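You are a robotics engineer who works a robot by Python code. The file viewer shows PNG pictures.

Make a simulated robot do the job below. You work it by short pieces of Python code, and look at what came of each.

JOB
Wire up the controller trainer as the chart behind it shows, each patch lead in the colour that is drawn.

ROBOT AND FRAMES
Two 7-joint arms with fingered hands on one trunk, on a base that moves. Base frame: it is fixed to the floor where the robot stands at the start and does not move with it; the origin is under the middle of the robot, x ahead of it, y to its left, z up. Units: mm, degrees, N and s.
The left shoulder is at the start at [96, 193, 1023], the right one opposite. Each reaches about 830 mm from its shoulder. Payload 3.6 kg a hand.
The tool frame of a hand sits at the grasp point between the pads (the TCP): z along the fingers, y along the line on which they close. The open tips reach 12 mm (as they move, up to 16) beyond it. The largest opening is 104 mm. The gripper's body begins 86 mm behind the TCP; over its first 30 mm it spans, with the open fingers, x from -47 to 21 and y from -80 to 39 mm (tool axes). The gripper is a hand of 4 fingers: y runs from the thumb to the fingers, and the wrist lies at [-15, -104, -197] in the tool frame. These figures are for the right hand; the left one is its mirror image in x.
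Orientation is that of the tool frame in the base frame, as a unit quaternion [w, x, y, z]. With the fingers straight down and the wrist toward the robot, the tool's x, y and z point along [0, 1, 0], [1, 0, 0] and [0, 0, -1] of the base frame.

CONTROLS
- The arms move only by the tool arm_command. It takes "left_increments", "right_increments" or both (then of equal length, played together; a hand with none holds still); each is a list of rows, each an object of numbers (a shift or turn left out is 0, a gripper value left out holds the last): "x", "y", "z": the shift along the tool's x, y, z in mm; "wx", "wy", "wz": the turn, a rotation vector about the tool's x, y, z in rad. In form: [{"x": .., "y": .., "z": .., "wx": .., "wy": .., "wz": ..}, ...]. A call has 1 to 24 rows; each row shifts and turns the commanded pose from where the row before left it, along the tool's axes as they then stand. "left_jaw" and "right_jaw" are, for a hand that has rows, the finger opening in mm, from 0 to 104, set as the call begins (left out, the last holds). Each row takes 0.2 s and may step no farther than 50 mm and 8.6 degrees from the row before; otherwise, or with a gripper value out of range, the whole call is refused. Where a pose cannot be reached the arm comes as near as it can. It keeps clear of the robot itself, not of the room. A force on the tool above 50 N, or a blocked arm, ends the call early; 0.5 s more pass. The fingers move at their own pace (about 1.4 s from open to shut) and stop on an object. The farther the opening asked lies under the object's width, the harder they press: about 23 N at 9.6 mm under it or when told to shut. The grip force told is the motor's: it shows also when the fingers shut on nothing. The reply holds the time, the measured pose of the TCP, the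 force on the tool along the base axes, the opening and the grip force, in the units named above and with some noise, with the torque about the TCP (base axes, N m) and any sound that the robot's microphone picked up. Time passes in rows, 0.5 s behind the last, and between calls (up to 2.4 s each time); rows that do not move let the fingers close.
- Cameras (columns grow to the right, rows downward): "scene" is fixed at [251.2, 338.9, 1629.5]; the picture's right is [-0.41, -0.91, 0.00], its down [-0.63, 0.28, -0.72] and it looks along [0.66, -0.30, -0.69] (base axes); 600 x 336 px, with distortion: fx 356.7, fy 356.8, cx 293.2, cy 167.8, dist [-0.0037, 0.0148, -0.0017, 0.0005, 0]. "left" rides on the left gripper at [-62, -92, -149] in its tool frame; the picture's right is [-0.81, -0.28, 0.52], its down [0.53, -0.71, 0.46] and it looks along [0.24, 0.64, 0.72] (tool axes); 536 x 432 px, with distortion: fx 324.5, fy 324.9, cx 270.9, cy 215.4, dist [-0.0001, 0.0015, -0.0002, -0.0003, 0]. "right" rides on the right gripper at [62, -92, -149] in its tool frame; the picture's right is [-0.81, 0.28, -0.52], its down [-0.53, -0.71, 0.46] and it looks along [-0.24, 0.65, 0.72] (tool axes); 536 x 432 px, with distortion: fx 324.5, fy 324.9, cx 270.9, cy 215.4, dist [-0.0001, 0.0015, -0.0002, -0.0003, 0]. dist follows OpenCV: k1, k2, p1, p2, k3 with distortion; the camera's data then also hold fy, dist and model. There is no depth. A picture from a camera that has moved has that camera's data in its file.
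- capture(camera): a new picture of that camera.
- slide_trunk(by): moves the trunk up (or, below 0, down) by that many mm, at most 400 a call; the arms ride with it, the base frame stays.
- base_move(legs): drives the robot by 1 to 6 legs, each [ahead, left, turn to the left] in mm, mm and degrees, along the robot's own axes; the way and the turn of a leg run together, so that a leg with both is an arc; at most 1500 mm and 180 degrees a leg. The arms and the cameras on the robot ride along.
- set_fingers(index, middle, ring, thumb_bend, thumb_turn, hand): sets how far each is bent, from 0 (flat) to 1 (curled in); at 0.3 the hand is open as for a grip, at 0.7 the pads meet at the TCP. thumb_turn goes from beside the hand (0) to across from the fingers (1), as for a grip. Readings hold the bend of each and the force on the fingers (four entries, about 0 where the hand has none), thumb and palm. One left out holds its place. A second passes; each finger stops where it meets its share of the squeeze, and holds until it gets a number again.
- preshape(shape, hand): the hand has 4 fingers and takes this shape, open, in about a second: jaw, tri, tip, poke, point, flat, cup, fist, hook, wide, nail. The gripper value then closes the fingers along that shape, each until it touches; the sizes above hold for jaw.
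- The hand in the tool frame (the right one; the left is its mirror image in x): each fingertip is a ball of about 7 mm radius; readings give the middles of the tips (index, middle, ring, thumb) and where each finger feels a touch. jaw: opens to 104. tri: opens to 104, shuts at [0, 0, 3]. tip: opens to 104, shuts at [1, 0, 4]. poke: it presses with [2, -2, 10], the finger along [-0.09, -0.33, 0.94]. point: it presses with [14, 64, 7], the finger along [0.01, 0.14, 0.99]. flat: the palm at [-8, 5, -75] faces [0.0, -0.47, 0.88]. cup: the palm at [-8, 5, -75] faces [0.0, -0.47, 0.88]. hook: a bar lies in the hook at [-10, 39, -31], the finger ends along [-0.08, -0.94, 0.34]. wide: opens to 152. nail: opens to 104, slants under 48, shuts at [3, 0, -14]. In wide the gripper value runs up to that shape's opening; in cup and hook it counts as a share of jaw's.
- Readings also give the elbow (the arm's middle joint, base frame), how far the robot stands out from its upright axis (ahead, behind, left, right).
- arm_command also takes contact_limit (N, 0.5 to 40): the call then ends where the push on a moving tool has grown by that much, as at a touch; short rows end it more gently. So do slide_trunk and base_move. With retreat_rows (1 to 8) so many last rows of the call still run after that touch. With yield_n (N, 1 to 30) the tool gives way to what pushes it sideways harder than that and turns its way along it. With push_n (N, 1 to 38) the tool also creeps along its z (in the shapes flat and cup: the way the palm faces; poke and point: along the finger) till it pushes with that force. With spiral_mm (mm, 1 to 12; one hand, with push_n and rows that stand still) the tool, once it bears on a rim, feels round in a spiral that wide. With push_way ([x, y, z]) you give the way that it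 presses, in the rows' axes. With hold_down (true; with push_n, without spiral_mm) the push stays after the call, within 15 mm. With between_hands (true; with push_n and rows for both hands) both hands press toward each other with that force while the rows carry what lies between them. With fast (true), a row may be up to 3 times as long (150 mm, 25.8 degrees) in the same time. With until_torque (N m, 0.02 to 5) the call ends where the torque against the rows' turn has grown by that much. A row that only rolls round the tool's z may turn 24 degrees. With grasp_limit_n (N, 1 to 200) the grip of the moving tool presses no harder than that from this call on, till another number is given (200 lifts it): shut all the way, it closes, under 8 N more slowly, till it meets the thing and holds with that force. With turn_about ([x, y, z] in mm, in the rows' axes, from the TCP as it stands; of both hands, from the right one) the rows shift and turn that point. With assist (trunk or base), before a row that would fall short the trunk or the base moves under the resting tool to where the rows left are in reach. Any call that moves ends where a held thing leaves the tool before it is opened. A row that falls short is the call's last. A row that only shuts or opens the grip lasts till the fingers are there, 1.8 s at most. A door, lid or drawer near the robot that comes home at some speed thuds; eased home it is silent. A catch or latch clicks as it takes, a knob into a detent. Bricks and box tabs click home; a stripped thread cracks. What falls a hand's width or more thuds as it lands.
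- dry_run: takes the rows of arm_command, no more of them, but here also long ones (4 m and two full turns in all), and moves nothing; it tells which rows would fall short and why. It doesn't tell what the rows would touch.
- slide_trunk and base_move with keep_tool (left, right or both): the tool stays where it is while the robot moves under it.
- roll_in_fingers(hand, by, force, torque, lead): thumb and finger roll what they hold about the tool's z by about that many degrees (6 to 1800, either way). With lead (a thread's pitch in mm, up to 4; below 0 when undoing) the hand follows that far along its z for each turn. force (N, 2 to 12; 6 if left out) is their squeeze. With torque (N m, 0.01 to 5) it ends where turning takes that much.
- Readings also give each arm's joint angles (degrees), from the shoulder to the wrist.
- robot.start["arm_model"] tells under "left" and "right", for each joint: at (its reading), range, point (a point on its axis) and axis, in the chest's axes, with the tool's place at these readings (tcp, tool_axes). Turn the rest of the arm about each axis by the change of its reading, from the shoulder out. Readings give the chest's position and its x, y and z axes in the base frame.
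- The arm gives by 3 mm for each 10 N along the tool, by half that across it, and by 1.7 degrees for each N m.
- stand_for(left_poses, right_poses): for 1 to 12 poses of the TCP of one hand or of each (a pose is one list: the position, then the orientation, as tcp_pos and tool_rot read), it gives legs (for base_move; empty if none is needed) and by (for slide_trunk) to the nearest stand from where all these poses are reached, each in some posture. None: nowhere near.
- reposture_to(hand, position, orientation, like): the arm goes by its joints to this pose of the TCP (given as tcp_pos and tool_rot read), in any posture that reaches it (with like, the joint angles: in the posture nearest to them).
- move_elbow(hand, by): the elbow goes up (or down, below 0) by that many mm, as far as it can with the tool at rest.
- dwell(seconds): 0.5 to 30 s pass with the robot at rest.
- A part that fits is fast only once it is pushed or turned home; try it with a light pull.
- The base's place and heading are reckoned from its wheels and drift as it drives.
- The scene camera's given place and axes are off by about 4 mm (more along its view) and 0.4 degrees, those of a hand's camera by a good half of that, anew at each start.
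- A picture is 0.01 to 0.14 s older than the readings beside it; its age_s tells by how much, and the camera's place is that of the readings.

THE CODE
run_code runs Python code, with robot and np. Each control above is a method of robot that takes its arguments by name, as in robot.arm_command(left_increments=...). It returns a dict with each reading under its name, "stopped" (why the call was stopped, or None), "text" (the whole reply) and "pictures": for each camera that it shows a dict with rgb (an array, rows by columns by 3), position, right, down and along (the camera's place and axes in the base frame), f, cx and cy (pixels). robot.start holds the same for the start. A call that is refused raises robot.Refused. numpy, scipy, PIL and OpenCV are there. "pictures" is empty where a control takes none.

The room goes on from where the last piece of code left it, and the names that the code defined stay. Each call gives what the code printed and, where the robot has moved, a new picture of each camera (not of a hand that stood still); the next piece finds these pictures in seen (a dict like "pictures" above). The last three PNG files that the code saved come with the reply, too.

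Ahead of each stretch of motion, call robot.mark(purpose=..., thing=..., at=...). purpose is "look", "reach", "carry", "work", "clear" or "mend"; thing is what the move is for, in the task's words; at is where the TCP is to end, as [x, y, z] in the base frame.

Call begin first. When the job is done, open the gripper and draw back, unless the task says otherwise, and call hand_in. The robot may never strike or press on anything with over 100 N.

Request:
begin()

```text
The code runs in /workdir/runs/start0.
time: 0.0
left_tcp_pos: [495.5, 249.7, 1012.4]
left_tool_rot: [0.001, 0.707, 0.707, 0.0]
left_ft_force: [0.4, 0.1, -0.6]
left_wrist_torque: [0.02, -0.02, -0.01]
left_gripper_width: 103.4
left_grasp_force: 0.2
left_shape: jaw
left_bend: [0.3, 0.3, 0.3, 0.3, 0.97]
left_finger forces: [0.0, 0.1, 0.0, 0.0, 0.0, 0.1]
left_fingertips: [[-5.5, 57.9, 3.3], [10.3, 58.3, 4.0], [28.0, 60.7, 0.0], [0.5, -59.3, 2.3]]
left_joint angles: [111.7, 53.3, -29.4, 118.7, 70.4, -115.2, 45.3]
left_elbow: [293.4, 433.3, 996.6]
right_tcp_pos: [476.0, -208.2, 963.3]
right_tool_rot: [0.0, 0.707, 0.708, -0.001]
right_ft_force: [0.7, 0.4, -0.4]
right_wrist_torque: [0.0, -0.02, 0.03]
right_gripper_width: 103.6
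right_grasp_force: 0.0
right_shape: jaw
right_bend: [0.3, 0.3, 0.3, 0.3, 0.97]
right_finger forces: [0.1, 0.0, 0.0, 0.0, 0.0, 0.0]
right_fingertips: [[4.9, 58.3, 3.5], [-11.2, 58.9, 4.1], [-28.1, 58.5, 1.2], [0.3, -59.5, 1.7]]
right_joint angles: [106.2, 52.7, -33.3, 129.4, -111.9, 112.7, -124.3]
right_elbow: [295.0, -430.1, 973.2]
trunk travel left (down, up): [-250.0, 286.0]
robot x, y, heading: [0.4, 0.6, -0.1]
stands out: [571.0, 292.0, 513.0, 508.0]
chest position: [80.4, 0.4, 1035.7]
chest axes: [[0.8012, 0.0, -0.5984], [0.0, 1.0, 0.0], [0.5984, 0.0, 0.8012]]
at 0 s; pictures: scene, right, left
```

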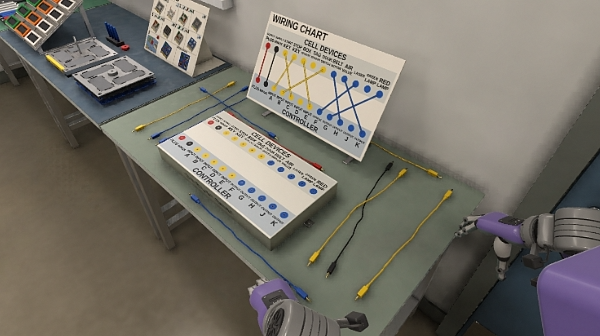

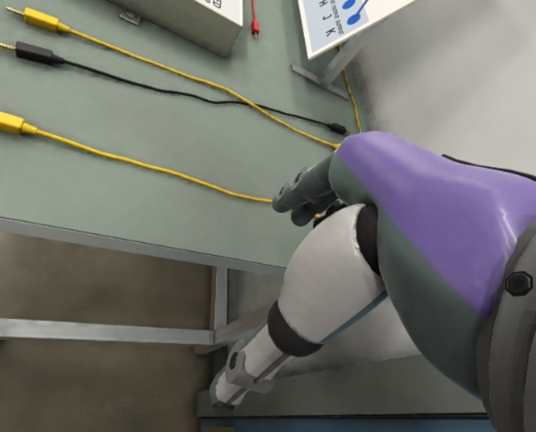

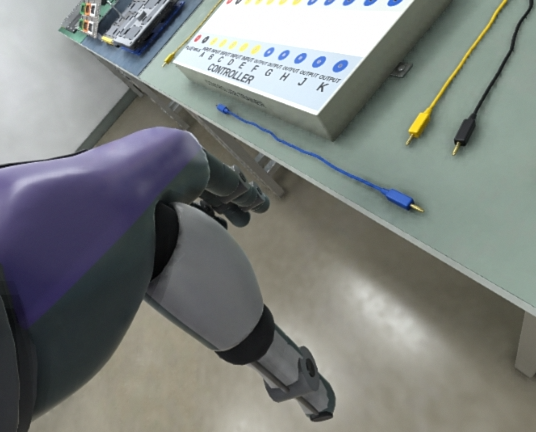

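```python
import numpy as np, cv2, json
from PIL import Image
print(robot.start.keys())
for k,v in robot.start.items():
    if k not in('pictures','text'): print(k, v)
for c,p in robot.start['pictures'].items():
    print(c,{k:(v if k!='rgb' else v.shape) for k,v in p.items()})
def up(img,box=None,s=3,name='a.png'):
    if box: img=img[box[1]:box[3],box[0]:box[2]]
    im=cv2.resize(img,None,fx=s,fy=s,interpolation=cv2.INTER_CUBIC)
    Image.fromarray(im).save(name)
sc=robot.start['pictures']['scene']['rgb']
up(sc,(235,0,415,170),6,'chart.png')
up(sc,(110,60,500,336),4,'table.png')
```

```text
dict_keys(['stopped', 'text', 'time', 'left_tcp_pos', 'left_tool_rot', 'left_ft_force', 'left_wrist_torque', 'left_gripper_width', 'left_grasp_force', 'left_shape', 'left_bend', 'left_finger forces', 'left_fingertips', 'left_joint angles', 'left_elbow', 'right_tcp_pos', 'right_tool_rot', 'right_ft_force', 'right_wrist_torque', 'right_gripper_width', 'right_grasp_force', 'right_shape', 'right_bend', 'right_finger forces', 'right_fingertips', 'right_joint angles', 'right_elbow', 'trunk travel left (down, up)', 'robot x, y, heading', 'stands out', 'chest position', 'chest axes', 'pictures', 'arm_model'])
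stopped None
time 0.0
left_tcp_pos [495.5, 249.7, 1012.4]
left_tool_rot [0.001, 0.707, 0.707, 0.0]
left_ft_force [0.4, 0.1, -0.6]
left_wrist_torque [0.02, -0.02, -0.01]
left_gripper_width 103.4
left_grasp_force 0.2
left_shape jaw
left_bend [0.3, 0.3, 0.3, 0.3, 0.97]
left_finger forces [0.0, 0.1, 0.0, 0.0, 0.0, 0.1]
left_fingertips [[-5.5, 57.9, 3.3], [10.3, 58.3, 4.0], [28.0, 60.7, 0.0], [0.5, -59.3, 2.3]]
left_joint angles [111.7, 53.3, -29.4, 118.7, 70.4, -115.2, 45.3]
left_elbow [293.4, 433.3, 996.6]
right_tcp_pos [476.0, -208.2, 963.3]
right_tool_rot [0.0, 0.707, 0.708, -0.001]
right_ft_force [0.7, 0.4, -0.4]
right_wrist_torque [0.0, -0.02, 0.03]
right_gripper_width 103.6
right_grasp_force 0.0
right_shape jaw
right_bend [0.3, 0.3, 0.3, 0.3, 0.97]
right_finger forces [0.1, 0.0, 0.0, 0.0, 0.0, 0.0]
right_fingertips [[4.9, 58.3, 3.5], [-11.2, 58.9, 4.1], [-28.1, 58.5, 1.2], [0.3, -59.5, 1.7]]
right_joint angles [106.2, 52.7, -33.3, 129.4, -111.9, 112.7, -124.3]
right_elbow [295.0, -430.1, 973.2]
trunk travel left (down, up) [-250.0, 286.0]
robot x, y, heading [0.4, 0.6, -0.1]
stands out [571.0, 292.0, 513.0, 508.0]
chest position [80.4, 0.4, 1035.7]
chest axes [[0.8012, 0.0, -0.5984], [0.0, 1.0, 0.0], [0.5984, 0.0, 0.8012]]
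arm_model {'left': {'at': [111.74, 53.27, -29.37, 118.73, 70.38, -115.17, 45.26], 'range': [[-66.0, 170.0], [-23.0, 147.0], [-147.0, 147.0], [2.0, 144.0], [-164.0, 164.0], [-115.0, 115.0], [-172.0, 172.0]], 'point': [[20.0, 124.6, 0.0], [20.0, 192.6, 0.0], [72.0, 267.6, 20.7], [194.5, 434.1, 97.0], [188.1, 391.3, 183.4], [143.1, 265.5, 326.5], [195.9, 265.5, 311.1]], 'axis': [[0.0, -1.0, 0.0], [-0.3705, 0.0, 0.9288], [-0.5554, -0.8015, -0.2215], [0.8305, -0.5211, -0.1968], [0.2299, 0.6425, -0.731], [-0.199, -0.7042, -0.6815], [-0.96, 0.0003, 0.28]], 'slides': [False, False, False, False, False, False, False], 'tcp': [344.8, 250.4, 231.0], 'tool_axes': [[0.0001, 1.0, -0.0004], [0.8014, 0.0002, 0.5981], [0.5981, -0.0004, -0.8014]]}, 'right': {'at': [106.24, 52.72, -33.28, 129.4, -111.89, 112.73, -124.32], 'range': [[-66.0, 170.0], [-23.0, 147.0], [-147.0, 147.0], [2.0, 144.0], [-164.0, 164.0], [-115.0, 115.0], [-172.0, 172.0]], 'point': [[20.0, -124.6, 0.0], [20.0, -192.6, 0.0], [74.4, -267.1, 15.9], [206.9, -431.2, 79.8], [202.6, -372.7, 156.7], [158.3, -223.5, 275.6], [211.1, -223.5, 260.2]], 'axis': [[0.0, -1.0, 0.0], [0.2797, 0.0, -0.9601], [0.5816, -0.7956, 0.1695], [-0.7921, -0.5064, 0.3408], [-0.2259, 0.7619, 0.607], [-0.2308, 0.5635, -0.7932], [0.9602, 0.0001, -0.2793]], 'slides': [False, False, False, False, False, False, False], 'tcp': [360.1, -208.5, 180.1], 'tool_axes': [[-0.0002, 1.0, -0.0004], [0.801, 0.0004, 0.5987], [0.5987, -0.0002, -0.801]]}}
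scene {'position': array([ 251.2,  338.9, 1629.5]), 'right': array([-0.41  , -0.9121,  0.    ]), 'down': array([-0.6322,  0.2842, -0.7208]), 'along': array([ 0.6574, -0.2956, -0.6931]), 'f': 356.7, 'cx': 293.2, 'cy': 167.8, 'fy': 356.8, 'dist': array([-0.0037,  0.0148, -0.0017,  0.0005,  0.    ]), 'model': 'radial', 'age_s': 0.118, 'rgb': (336, 600, 3)}
right {'position': array([ 383.3, -146.5, 1112.9]), 'right': array([ 0.2737, -0.8101,  0.5186]), 'down': array([-0.7122, -0.5331, -0.4569]), 'along': array([ 0.6466, -0.2443, -0.7228]), 'f': 324.5, 'cx': 270.9, 'cy': 215.4, 'fy': 324.9, 'dist': array([-0.0001,  0.0015, -0.0002, -0.0003,  0.    ]), 'model': 'radial', 'age_s': 0.1, 'rgb': (432, 536, 3)}
left {'position': array([ 403.4,  188.4, 1162.4]), 'right': array([-0.276 , -0.8104, -0.5169]), 'down': array([-0.7131,  0.5332, -0.4552]), 'along': array([ 0.6444,  0.2429, -0.7251]), 'f': 324.5, 'cx': 270.9, 'cy': 215.4, 'fy': 324.9, 'dist': array([-0.0001,  0.0015, -0.0002, -0.0003,  0.    ]), 'model': 'radial', 'age_s': 0.121, 'rgb': (432, 536, 3)}
at 0 s; pictures: chart.png, table.png
```

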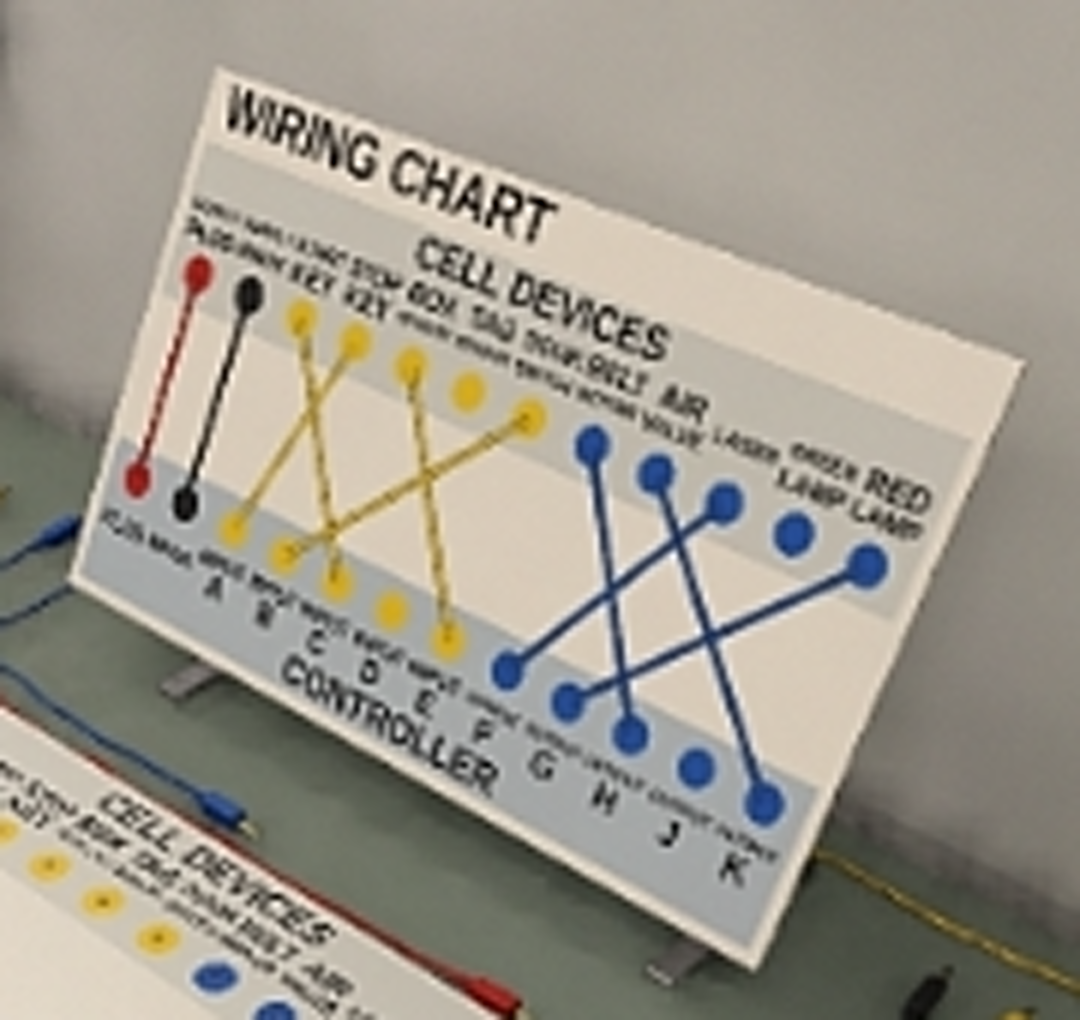

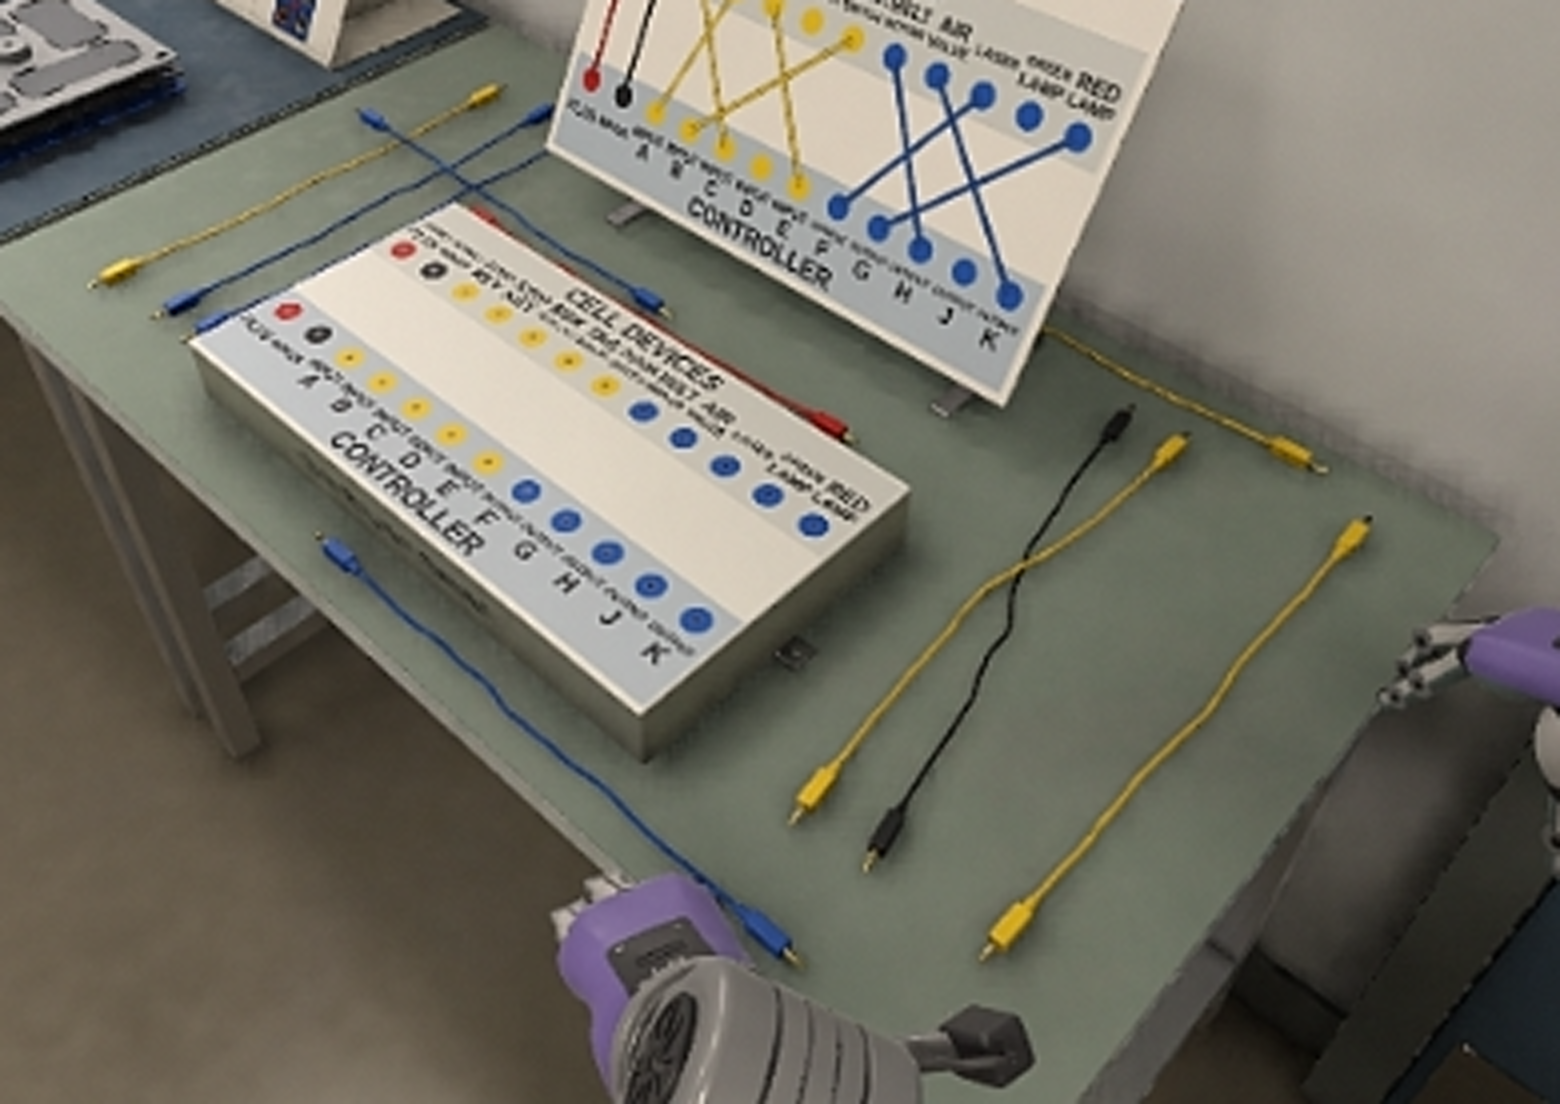

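```python
import time
P0=robot.start['pictures']
up(P0['left']['rgb'],(150,0,536,240),4,'l.png')
up(P0['right']['rgb'],(0,0,400,240),4,'r.png')
print([m for m in dir(robot) if not m.startswith('_')])
```

```text
['Refused', 'start']
at 0 s; pictures: l.png, r.png
```

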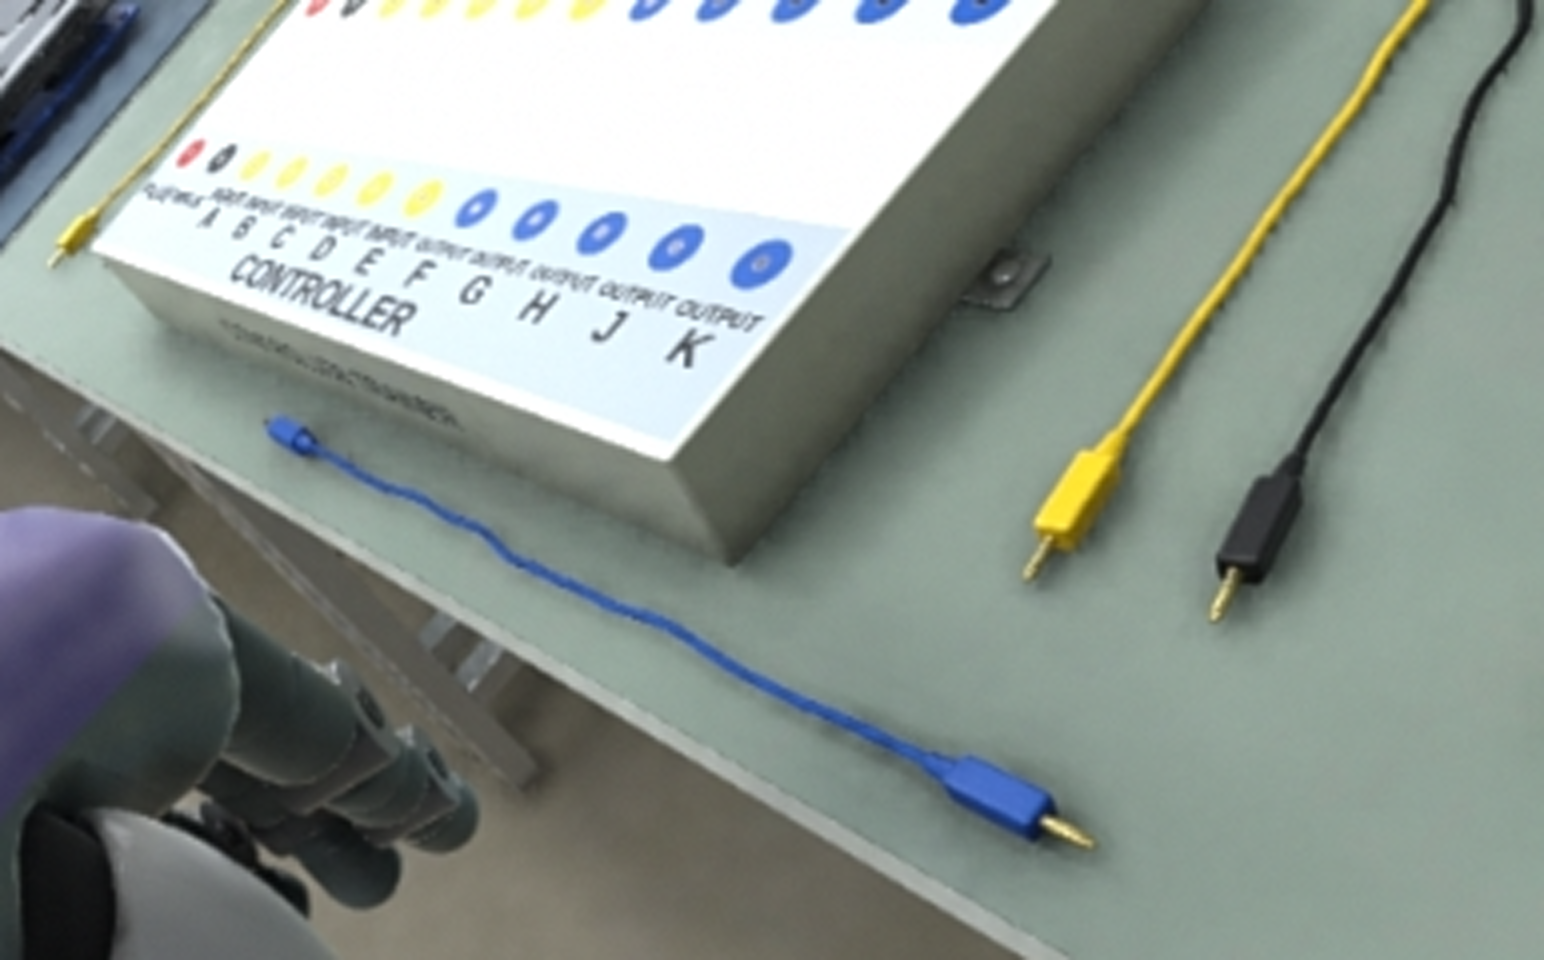

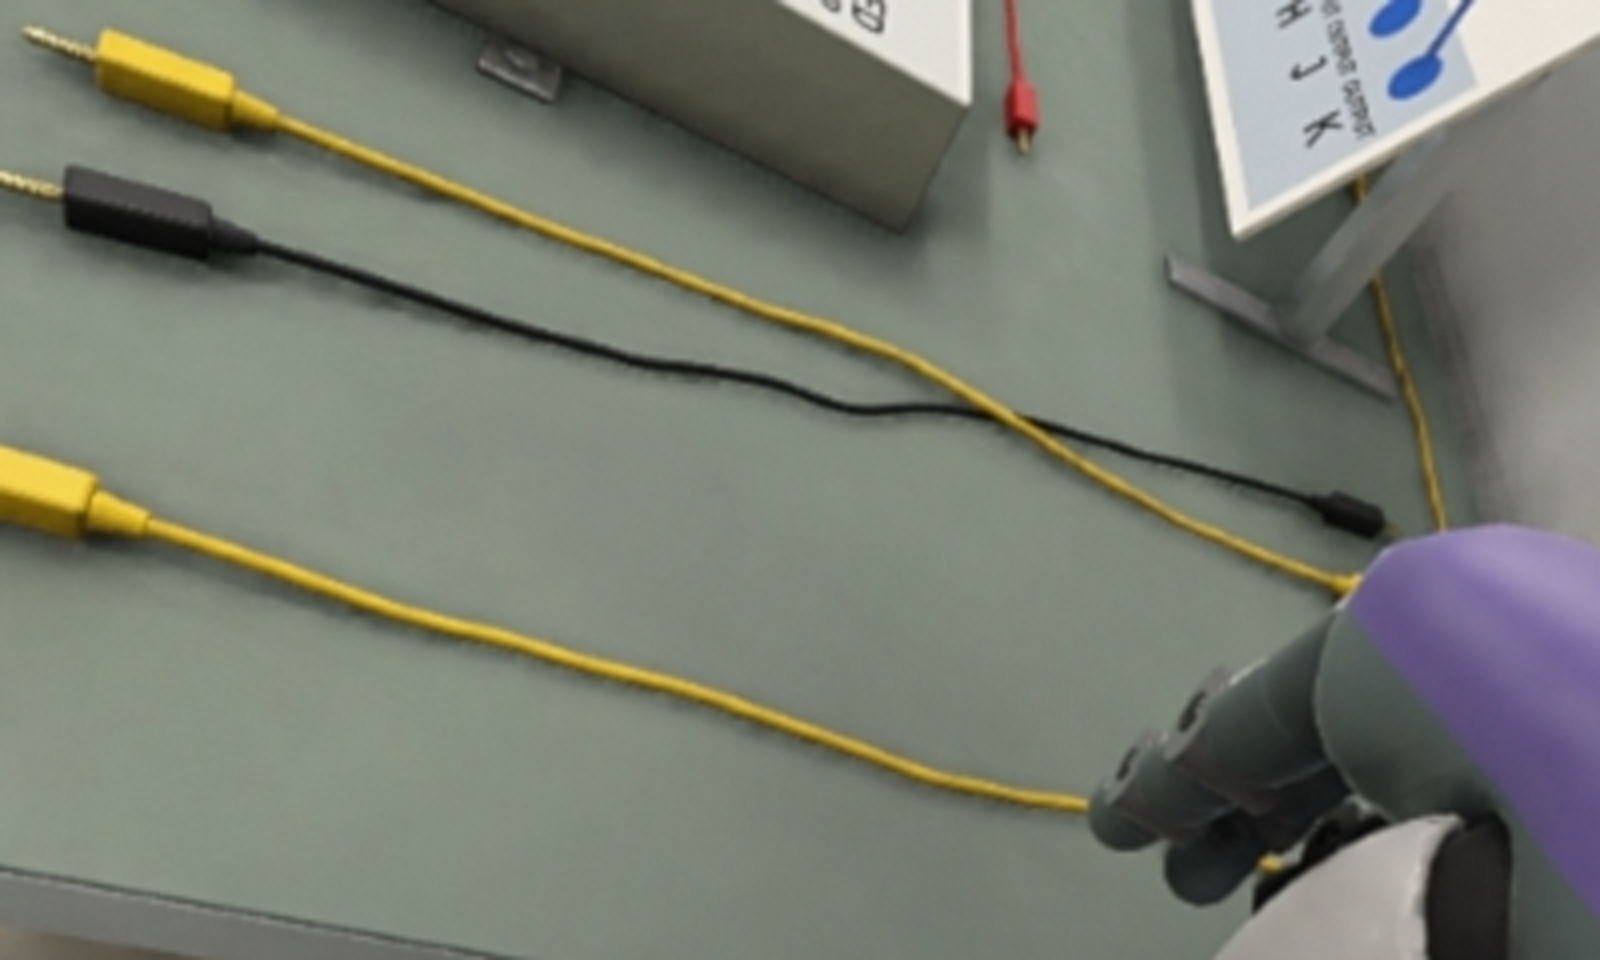

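```python
lib = r'''
import numpy as np, cv2
from PIL import Image
from scipy.spatial.transform import Rotation as Rot
def Kof(p): return np.array([[p['f'],0,p['cx']],[0,p.get('fy',p['f']),p['cy']],[0,0,1.]])
def Rcam(p): return np.array([p['right'],p['down'],p['along']],float).T
def ray(p,uv):
    n=cv2.undistortPoints(np.array([[uv]],float),Kof(p),np.array(p['dist'],float))[0,0]
    d=Rcam(p)@np.array([n[0],n[1],1.]); return np.array(p['position'],float),d/np.linalg.norm(d)
def proj(p,X):
    X=np.atleast_2d(np.array(X,float)); c=(X-p['position'])@Rcam(p)
    uv,_=cv2.projectPoints(c,np.zeros(3),np.zeros(3),Kof(p),np.array(p['dist'],float)); 
    return uv[:,0,:].squeeze()
def onz(p,uv,z):
    o,d=ray(p,uv); return o+d*(z-o[2])/d[2]
def tri(obs):
    A=np.zeros((3,3));b=np.zeros(3);rs=[ray(p,uv) for p,uv in obs]
    for o,d in rs:
        M=np.eye(3)-np.outer(d,d);A+=M;b+=M@o
    X=np.linalg.solve(A,b)
    return X,[round(float(np.linalg.norm(np.cross(X-o,d))),1) for o,d in rs]
def q2R(q): return Rot.from_quat([q[1],q[2],q[3],q[0]]).as_matrix()
def R2q(R):
    q=Rot.from_matrix(R).as_quat(); return [float(q[3]),float(q[0]),float(q[1]),float(q[2])]
def unit(v): v=np.array(v,float); return v/np.linalg.norm(v)
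'''
exec(lib)
np.set_printoptions(precision=1,suppress=True,linewidth=160)
S=P0['scene'];L=P0['left'];Rr=P0['right']
def c4(x,y,x0,y0,s=4): return ((x+0.5)/s-0.5+x0,(y+0.5)/s-0.5+y0)
s_=lambda x,y:c4(x,y,110,60); l_=lambda x,y:c4(x,y,150,0); r_=lambda x,y:c4(x,y,0,0)
pts={'FRtop':[(S,s_(641,714)),(L,l_(670,460))],
'FRbot':[(S,s_(641,762)),(L,l_(732,565))],
'FLtop':[(S,s_(190,342)),(L,l_(92,250))],
'BRtop':[(S,s_(910,490)),(Rr,r_(970,103))],
'K':[(S,s_(696,620)),(L,l_(762,264))],
'B0':[(S,s_(288,311)),(L,l_(190,153))],
'ytip':[(S,s_(792,823)),(L,l_(1028,578)),(Rr,r_(25,33))],
'ktip':[(S,s_(867,872)),(L,l_(1214,620))],
'btip':[(S,s_(800,964)),(L,l_(1095,845))],
'rtip':[(S,s_(856,440)),(Rr,r_(1024,152))],
'chartBR':[(S,s_(1004,407)),(Rr,r_(1240,238))],
'screw':[(S,s_(793,654)),(L,l_(1003,273)),(Rr,r_(521,66))],
}
for k,o in pts.items(): print(k,*tri(o))
```

```text
FRtop [753.  175.1 882.5] [3.1, 3.1]
FRbot [758.7 175.6 821.9] [3.5, 3.5]
FLtop [1237.   376.4  883.8] [2.7, 2.7]
BRtop [861.6 -79.  877.5] [5.1, 5.1]
K [803.5 114.9 887.5] [3.6, 3.6]
B0 [1240.7  295.3  886.7] [3.4, 3.4]
ytip [675.1 106.1 827.1] [3.7, 2.6, 1.4]
ktip [613.8  85.8 847.6] [2.8, 2.8]
btip [605.  134.2 789. ] [2.8, 2.8]
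rtip [970.8 -94.9 824. ] [3.9, 3.9]
chartBR [ 903.9 -186.   883.8] [5.4, 5.4]
screw [798.9  42.9 823.9] [7.0, 5.1, 2.1]
at 0 s; pictures: none, as the robot has not moved
```

```python
ZT=825.;ZP=885.
c=[onz(S,s_(*p),ZP) for p in [(641,714),(190,342),(461,203),(910,490)]]
print(np.array(c)); 
print([np.linalg.norm(c[i]-c[(i+1)%4]) for i in range(4)])
ey=unit((c[1]-c[0])+(c[2]-c[3])); ex=np.array([ey[1],-ey[0],0]); O=np.mean(c,0); O[2]=0
print(O,ex*1000,ey*1000,np.degrees(np.arctan2(ex[1],ex[0])))
RW=np.array([ex,ey,[0,0,1]]).T
def W2B(p): return O+np.array(p,float)@RW.T
def B2W(p): return (np.array(p,float)-O)@RW
def topview(p,z,xr=(-350,500),yr=(-700,700),s=1.0,name='top.png',grid=100,save=True):
    xs=np.arange(xr[1],xr[0],-1/s); ys=np.arange(yr[1],yr[0],-1/s)
    X,Y=np.meshgrid(xs,ys,indexing='ij')
    Pw=np.stack([X,Y,np.full_like(X,z)],-1).reshape(-1,3); Pb=W2B(Pw)
    cc=(Pb-p['position'])@Rcam(p); zz=np.maximum(cc[:,2],1e-3)
    x=cc[:,0]/zz;y=cc[:,1]/zz;r2=x*x+y*y;k1,k2,p1,p2,k3=p['dist']
    f=1+k1*r2+k2*r2*r2
    xd=x*f+2*p1*x*y+p2*(r2+2*x*x);yd=y*f+p1*(r2+2*y*y)+2*p2*x*y
    u=(p['f']*xd+p['cx']).reshape(X.shape);v=(p['fy']*yd+p['cy']).reshape(X.shape)
    bad=((cc[:,2]<1)|(r2>4)).reshape(X.shape);u[bad]=-10
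    im=cv2.remap(p['rgb'],u.astype('f4'),v.astype('f4'),cv2.INTER_CUBIC)
    if grid:
        for gx in range(int(np.ceil(xr[0]/grid))*grid,int(xr[1]),grid):
            r=int((xr[1]-gx)*s); im[r,::4]=(255,0,255); cv2.putText(im,str(gx),(2,r-2),0,0.45,(255,0,255),1)
        for gy in range(int(np.ceil(yr[0]/grid))*grid,int(yr[1]),grid):
            r=int((yr[1]-gy)*s)
            if r<im.shape[1]: im[::4,r]=(255,0,255); cv2.putText(im,str(gy),(r+2,12),0,0.45,(255,0,255),1)
    if save: Image.fromarray(im).save(name)
    return im
topview(S,ZT+5,(-400,600),(-750,750),1.0,'top.png')
topview(S,ZP,(-160,160),(-290,290),2.5,'top2.png',50)
print('robot',B2W([0,0,0]),'cam',B2W(S['position']))
```

```text
[[ 749.8  178.7  885. ]
 [1233.1  378.6  885. ]
 [1331.6  124.   885. ]
 [ 850.8  -69.9  885. ]]
[np.float64(523.0257870415138), np.float64(273.0022889795573), np.float64(518.4509359024709), np.float64(268.2889433051314)]
[1041.3  152.8    0. ] [ 378.2 -925.7    0. ] [925.7 378.2  -0. ] -67.77556436398929
Traceback (most recent call last):
  File "code4", line 30, in <module>
    topview(S,ZT+5,(-400,600),(-750,750),1.0,'top.png')
    ~~~~~~~^^^^^^^^^^^^^^^^^^^^^^^^^^^^^^^^^^^^^^^^^^^^
  File "code4", line 24, in topview
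    r=int((xr[1]-gx)*s); im[r,::4]=(255,0,255); cv2.putText(im,str(gx),(2,r-2),0,0.45,(255,0,255),1)
                         ~~^^^^^^^
IndexError: index 1000 is out of bounds for axis 0 with size 1000
at 0 s; pictures: none, as the robot has not moved
```

```python
def topview(p,z,xr=(-350,500),yr=(-700,700),s=1.0,name='top.png',grid=100,save=True):
    xs=np.arange(xr[1],xr[0],-1/s); ys=np.arange(yr[1],yr[0],-1/s)
    X,Y=np.meshgrid(xs,ys,indexing='ij')
    Pw=np.stack([X,Y,np.full_like(X,z)],-1).reshape(-1,3); Pb=W2B(Pw)
    cc=(Pb-p['position'])@Rcam(p); zz=np.maximum(cc[:,2],1e-3)
    x=cc[:,0]/zz;y=cc[:,1]/zz;r2=x*x+y*y;k1,k2,p1,p2,k3=p['dist']
    f=1+k1*r2+k2*r2*r2
    xd=x*f+2*p1*x*y+p2*(r2+2*x*x);yd=y*f+p1*(r2+2*y*y)+2*p2*x*y
    u=(p['f']*xd+p['cx']).reshape(X.shape);v=(p['fy']*yd+p['cy']).reshape(X.shape)
    bad=((cc[:,2]<1)|(r2>4)).reshape(X.shape);u[bad]=-10;v[bad]=-10
    im=cv2.remap(p['rgb'],u.astype('f4'),v.astype('f4'),cv2.INTER_CUBIC)
    if grid:
        for gx in range(int(np.ceil(xr[0]/grid))*grid,int(xr[1]),grid):
            r=int(round((xr[1]-gx)*s))
            if r<im.shape[0]: im[r,::4]=(255,0,255); cv2.putText(im,str(gx),(2,r-2),0,0.45,(255,0,255),1)
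        for gy in range(int(np.ceil(yr[0]/grid))*grid,int(yr[1]),grid):
            r=int(round((yr[1]-gy)*s))
            if r<im.shape[1]: im[::4,r]=(255,0,255); cv2.putText(im,str(gy),(r+2,12),0,0.45,(255,0,255),1)
    if save: Image.fromarray(im).save(name)
    return im
topview(S,ZT+5,(-400,600),(-750,750),1.0,'top.png')
topview(S,ZP,(-160,160),(-290,290),2.5,'top2.png',50)
print('robot',B2W([0,0,0]),'cam',B2W(S['position']))
```

```text
robot [ -252.4 -1021.8     0. ] cam [-471.1 -661.1 1629.5]
at 0 s; pictures: top.png, top2.png
```

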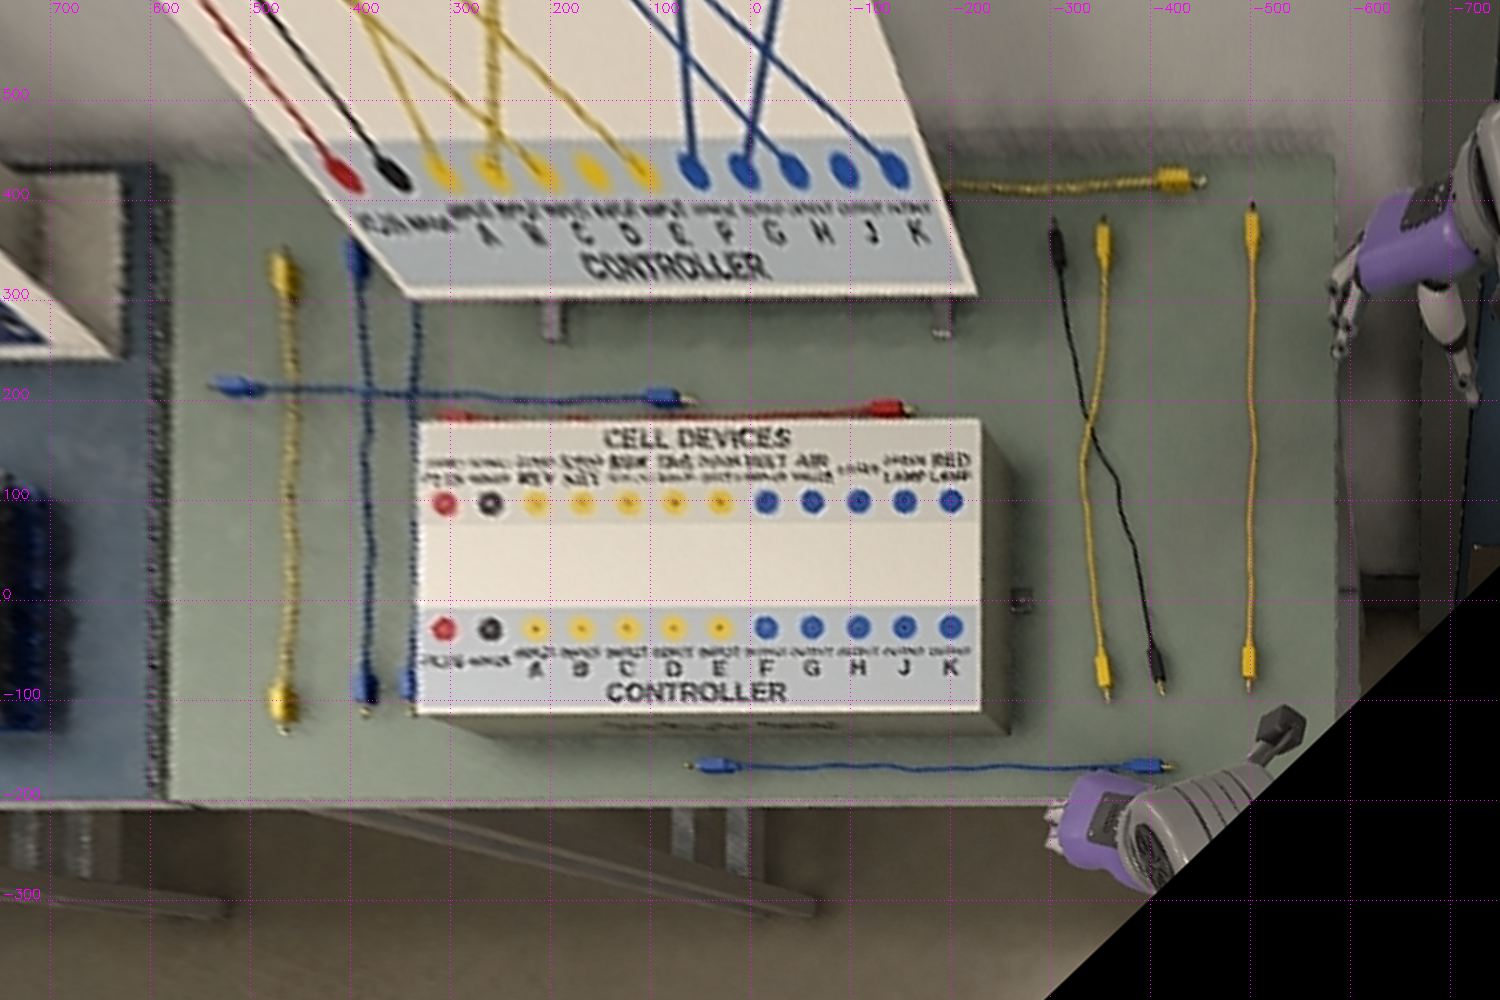

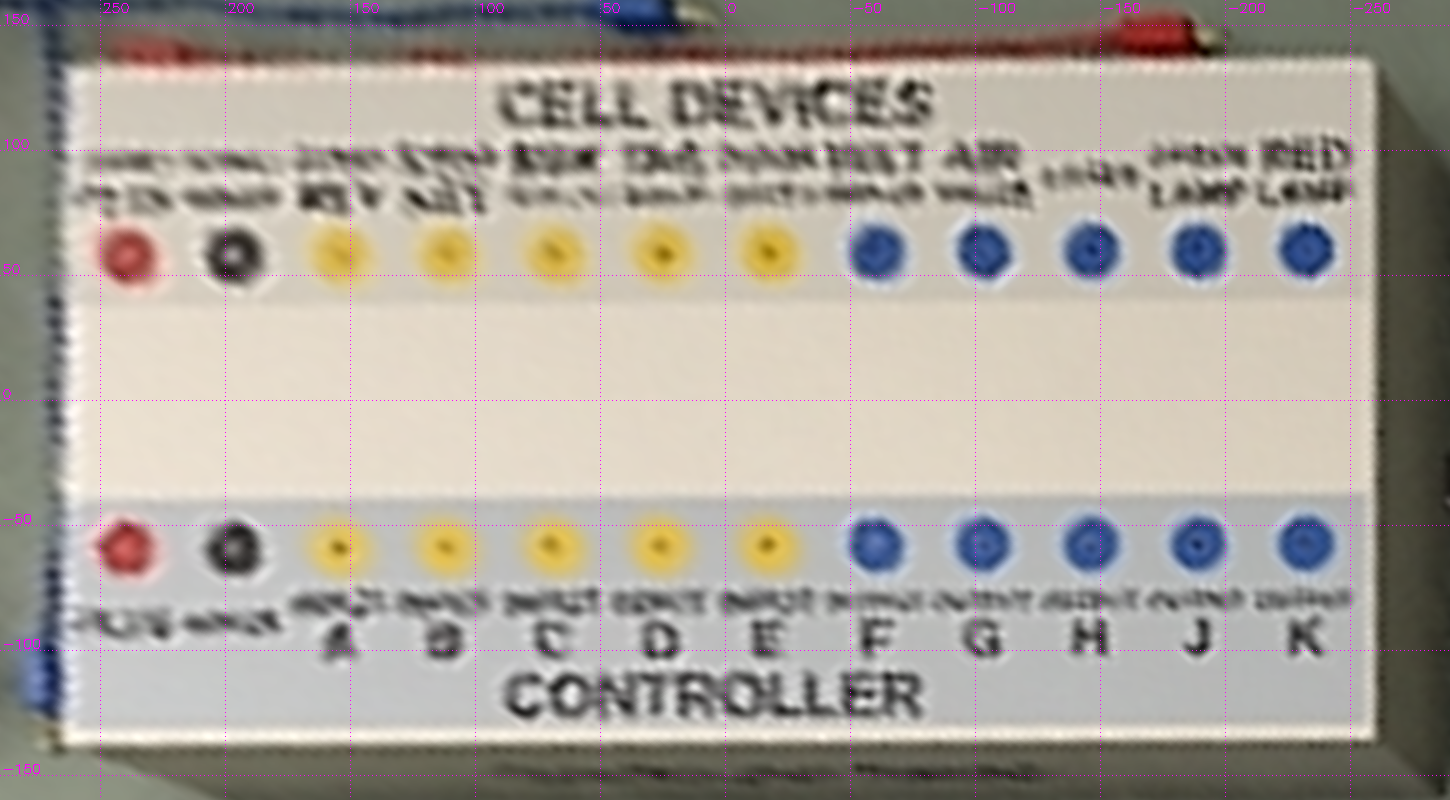

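```python
from scipy.optimize import least_squares
AM=robot.start['arm_model']
def rodr(a,th):
    K=np.array([[0,-a[2],a[1]],[a[2],0,-a[0]],[-a[1],a[0],0]]);return np.eye(3)+np.sin(th)*K+(1-np.cos(th))*K@K
ARM={}
for h in AM:
    m=AM[h];T=np.array(m['tool_axes']).T;u,_,vt=np.linalg.svd(T)
    ARM[h]=dict(at=np.array(m['at']),rng=np.array(m['range']),pt=np.array(m['point']),ax=np.array([unit(a) for a in m['axis']]),tcp=np.array(m['tcp']),R=u@vt)
def fk(h,q,full=False):
    m=ARM[h];R=np.eye(3);t=np.zeros(3);ps=[];axs=[]
    for i in range(7):
        ps.append(R@m['pt'][i]+t);axs.append(R@m['ax'][i])
        Ri=rodr(m['ax'][i],np.radians(q[i]-m['at'][i]));t=R@(m['pt'][i]-Ri@m['pt'][i])+t;R=R@Ri
    if full: return R@m['tcp']+t,R@m['R'],np.array(ps),np.array(axs)
    return R@m['tcp']+t,R@m['R']
for h in ARM:
    p,R,ps,axs=fk(h,np.zeros(7),True);print(h,p,'\n',R.round(2)*100,'\n',ps,'\n',axs*100)
def Rpick(h,a,alpha,opt='B'):
    # a: horizontal pin direction; returns tool axes as columns (same frame as a)
    a=unit(a);d=np.array([0,0,-1.]);al=np.radians(alpha)
    z=np.cos(al)*d+np.sin(al)*a; idx=(np.cos(al)*a-np.sin(al)*d)*(1 if opt=='A' else -1)
    x=idx if h=='right' else -idx
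    return np.array([x,np.cross(z,x),z]).T
def Rins(h,hd,beta,opt='B'):
    hd=unit(hd);d=np.array([0,0,-1.]);b=np.radians(beta)
    z=np.cos(b)*d+np.sin(b)*hd; idx=(np.sin(b)*d-np.cos(b)*hd)*(1 if opt=='A' else -1)
    x=idx if h=='right' else -idx
    return np.array([x,np.cross(z,x),z]).T
def pose7(pw,Rw): return [float(v) for v in W2B(pw)]+R2q(RW@Rw)
r=robot.stand_for(left_poses=[pose7([58,0,910],Rins('left',[0,-1,0],35))],right_poses=[pose7([-58,0,910],Rins('right',[0,1,0],35))])
print(r)
r=robot.stand_for(left_poses=[pose7([-166,30,832],Rpick('left',[0,1,0],50))],right_poses=[pose7([-166,-390,832],Rpick('right',[0,-1,0],50))])
print(r)
```

```text
left [ -15.1  177.7 -820.3] 
 [[  0.  80. -60.]
 [100.  -0.   0.]
 [  0. -60. -80.]] 
 [[  20.   124.6    0. ]
 [  20.   192.6    0. ]
 [  20.   192.6  -93.6]
 [  49.2  192.7 -312. ]
 [  20.1  192.7 -404.1]
 [  20.1  192.7 -599.9]
 [  20.1  192.7 -654.9]] 
 [[   0. -100.    0.]
 [ 100.    0.    0.]
 [  -0.   -0.  100.]
 [  -0. -100.   -0.]
 [  -0.   -0.  100.]
 [  -0. -100.   -0.]
 [  -0.   -0.  100.]]
right [ -15.3 -177.5 -820.6] 
 [[ -0.  80. -60.]
 [100.   0.   0.]
 [  0. -60. -80.]] 
 [[  20.  -124.6    0. ]
 [  20.  -192.6    0. ]
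 [  20.1 -192.6  -93.6]
 [  49.2 -192.5 -312.1]
 [  20.  -192.5 -404.3]
 [  20.  -192.5 -600.1]
 [  20.  -192.5 -655.1]] 
 [[   0. -100.    0.]
 [-100.    0.   -0.]
 [   0.    0. -100.]
 [   0. -100.   -0.]
 [   0.    0. -100.]
 [   0. -100.   -0.]
 [   0.    0. -100.]]
{'stopped': None, 'text': 'legs: [[600.0, 375.0, 0.0], [0.0, 0.0, -30.0]]\nby: 0.0', 'legs': [[600.0, 375.0, 0.0], [0.0, 0.0, -30.0]], 'by': 0.0, 'pictures': {}}
{'stopped': None, 'text': 'legs: [[375.0, 375.0, 0.0]]\nby: 0.0', 'legs': [[375.0, 375.0, 0.0]], 'by': 0.0, 'pictures': {}}
at 0 s; pictures: scene
```

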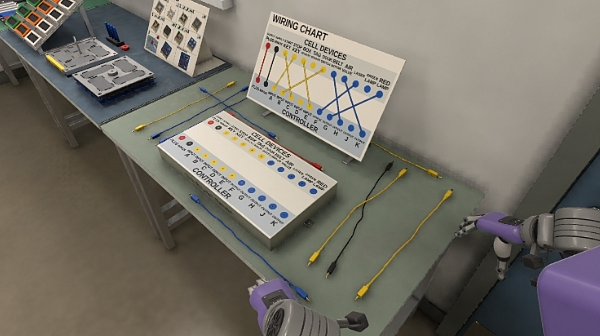

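```python
robot.mark(purpose="reach",thing="patch leads on the table",at=[495,250,1230])
st=robot.slide_trunk(by=220)
print(st['text'])
```

```text
time: 3.2
left_tcp_pos: [494.1, 251.4, 1231.5]
left_tool_rot: [-0.002, 0.708, 0.706, -0.002]
left_ft_force: [0.9, -0.6, -0.3]
left_wrist_torque: [0.02, -0.01, -0.01]
left_gripper_width: 103.4
left_grasp_force: 0.1
left_shape: jaw
left_bend: [0.3, 0.3, 0.3, 0.3, 0.97]
left_finger forces: [0.0, 0.1, 0.2, 0.1, 0.1, 0.0]
left_fingertips: [[-5.5, 57.9, 3.3], [10.3, 58.3, 4.0], [28.0, 60.7, 0.0], [0.5, -59.3, 2.3]]
left_joint angles: [95.9, 47.5, -30.8, 109.2, 62.7, -113.6, 38.4]
left_elbow: [272.6, 411.3, 1210.1]
right_tcp_pos: [476.2, -208.6, 1182.2]
right_tool_rot: [0.0, 0.706, 0.708, -0.001]
right_ft_force: [-0.2, 0.4, 0.0]
right_wrist_torque: [0.03, -0.01, -0.01]
right_gripper_width: 103.6
right_grasp_force: 0.0
right_shape: jaw
right_bend: [0.3, 0.3, 0.3, 0.3, 0.97]
right_finger forces: [0.1, 0.0, 0.0, 0.0, 0.0, 0.0]
right_fingertips: [[4.9, 58.3, 3.5], [-11.2, 58.9, 4.1], [-28.1, 58.5, 1.2], [0.3, -59.5, 1.7]]
right_joint angles: [99.4, 54.4, -47.8, 119.8, -112.6, 102.4, -127.2]
right_elbow: [248.9, -434.0, 1221.9]
trunk travel left (down, up): [-470.0, 66.0]
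robot x, y, heading: [0.4, 0.6, -0.1]
stands out: [571.0, 260.0, 491.0, 510.0]
chest position: [30.8, -0.4, 1249.0]
chest axes: [[0.9361, 0.0, -0.3517], [0.0, 1.0, 0.0], [0.3517, 0.0, 0.9361]]
at 3 s; pictures: scene, right, left
```

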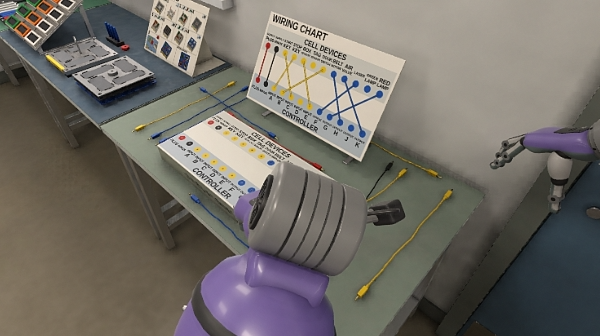

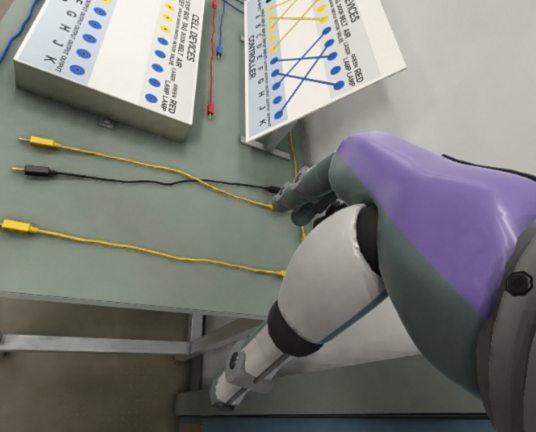

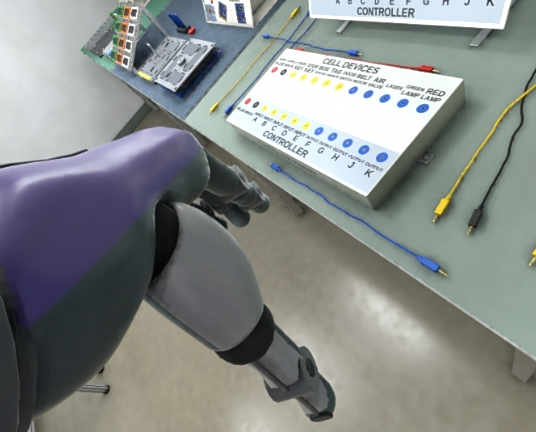

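```python
P1={k:dict(v) for k,v in seen.items()}
up(P1['right']['rgb'],(0,0,420,330),4,'r.png')
up(P1['left']['rgb'],(200,0,536,290),4,'l.png')
```

```text
at 3 s; pictures: r.png, l.png
```

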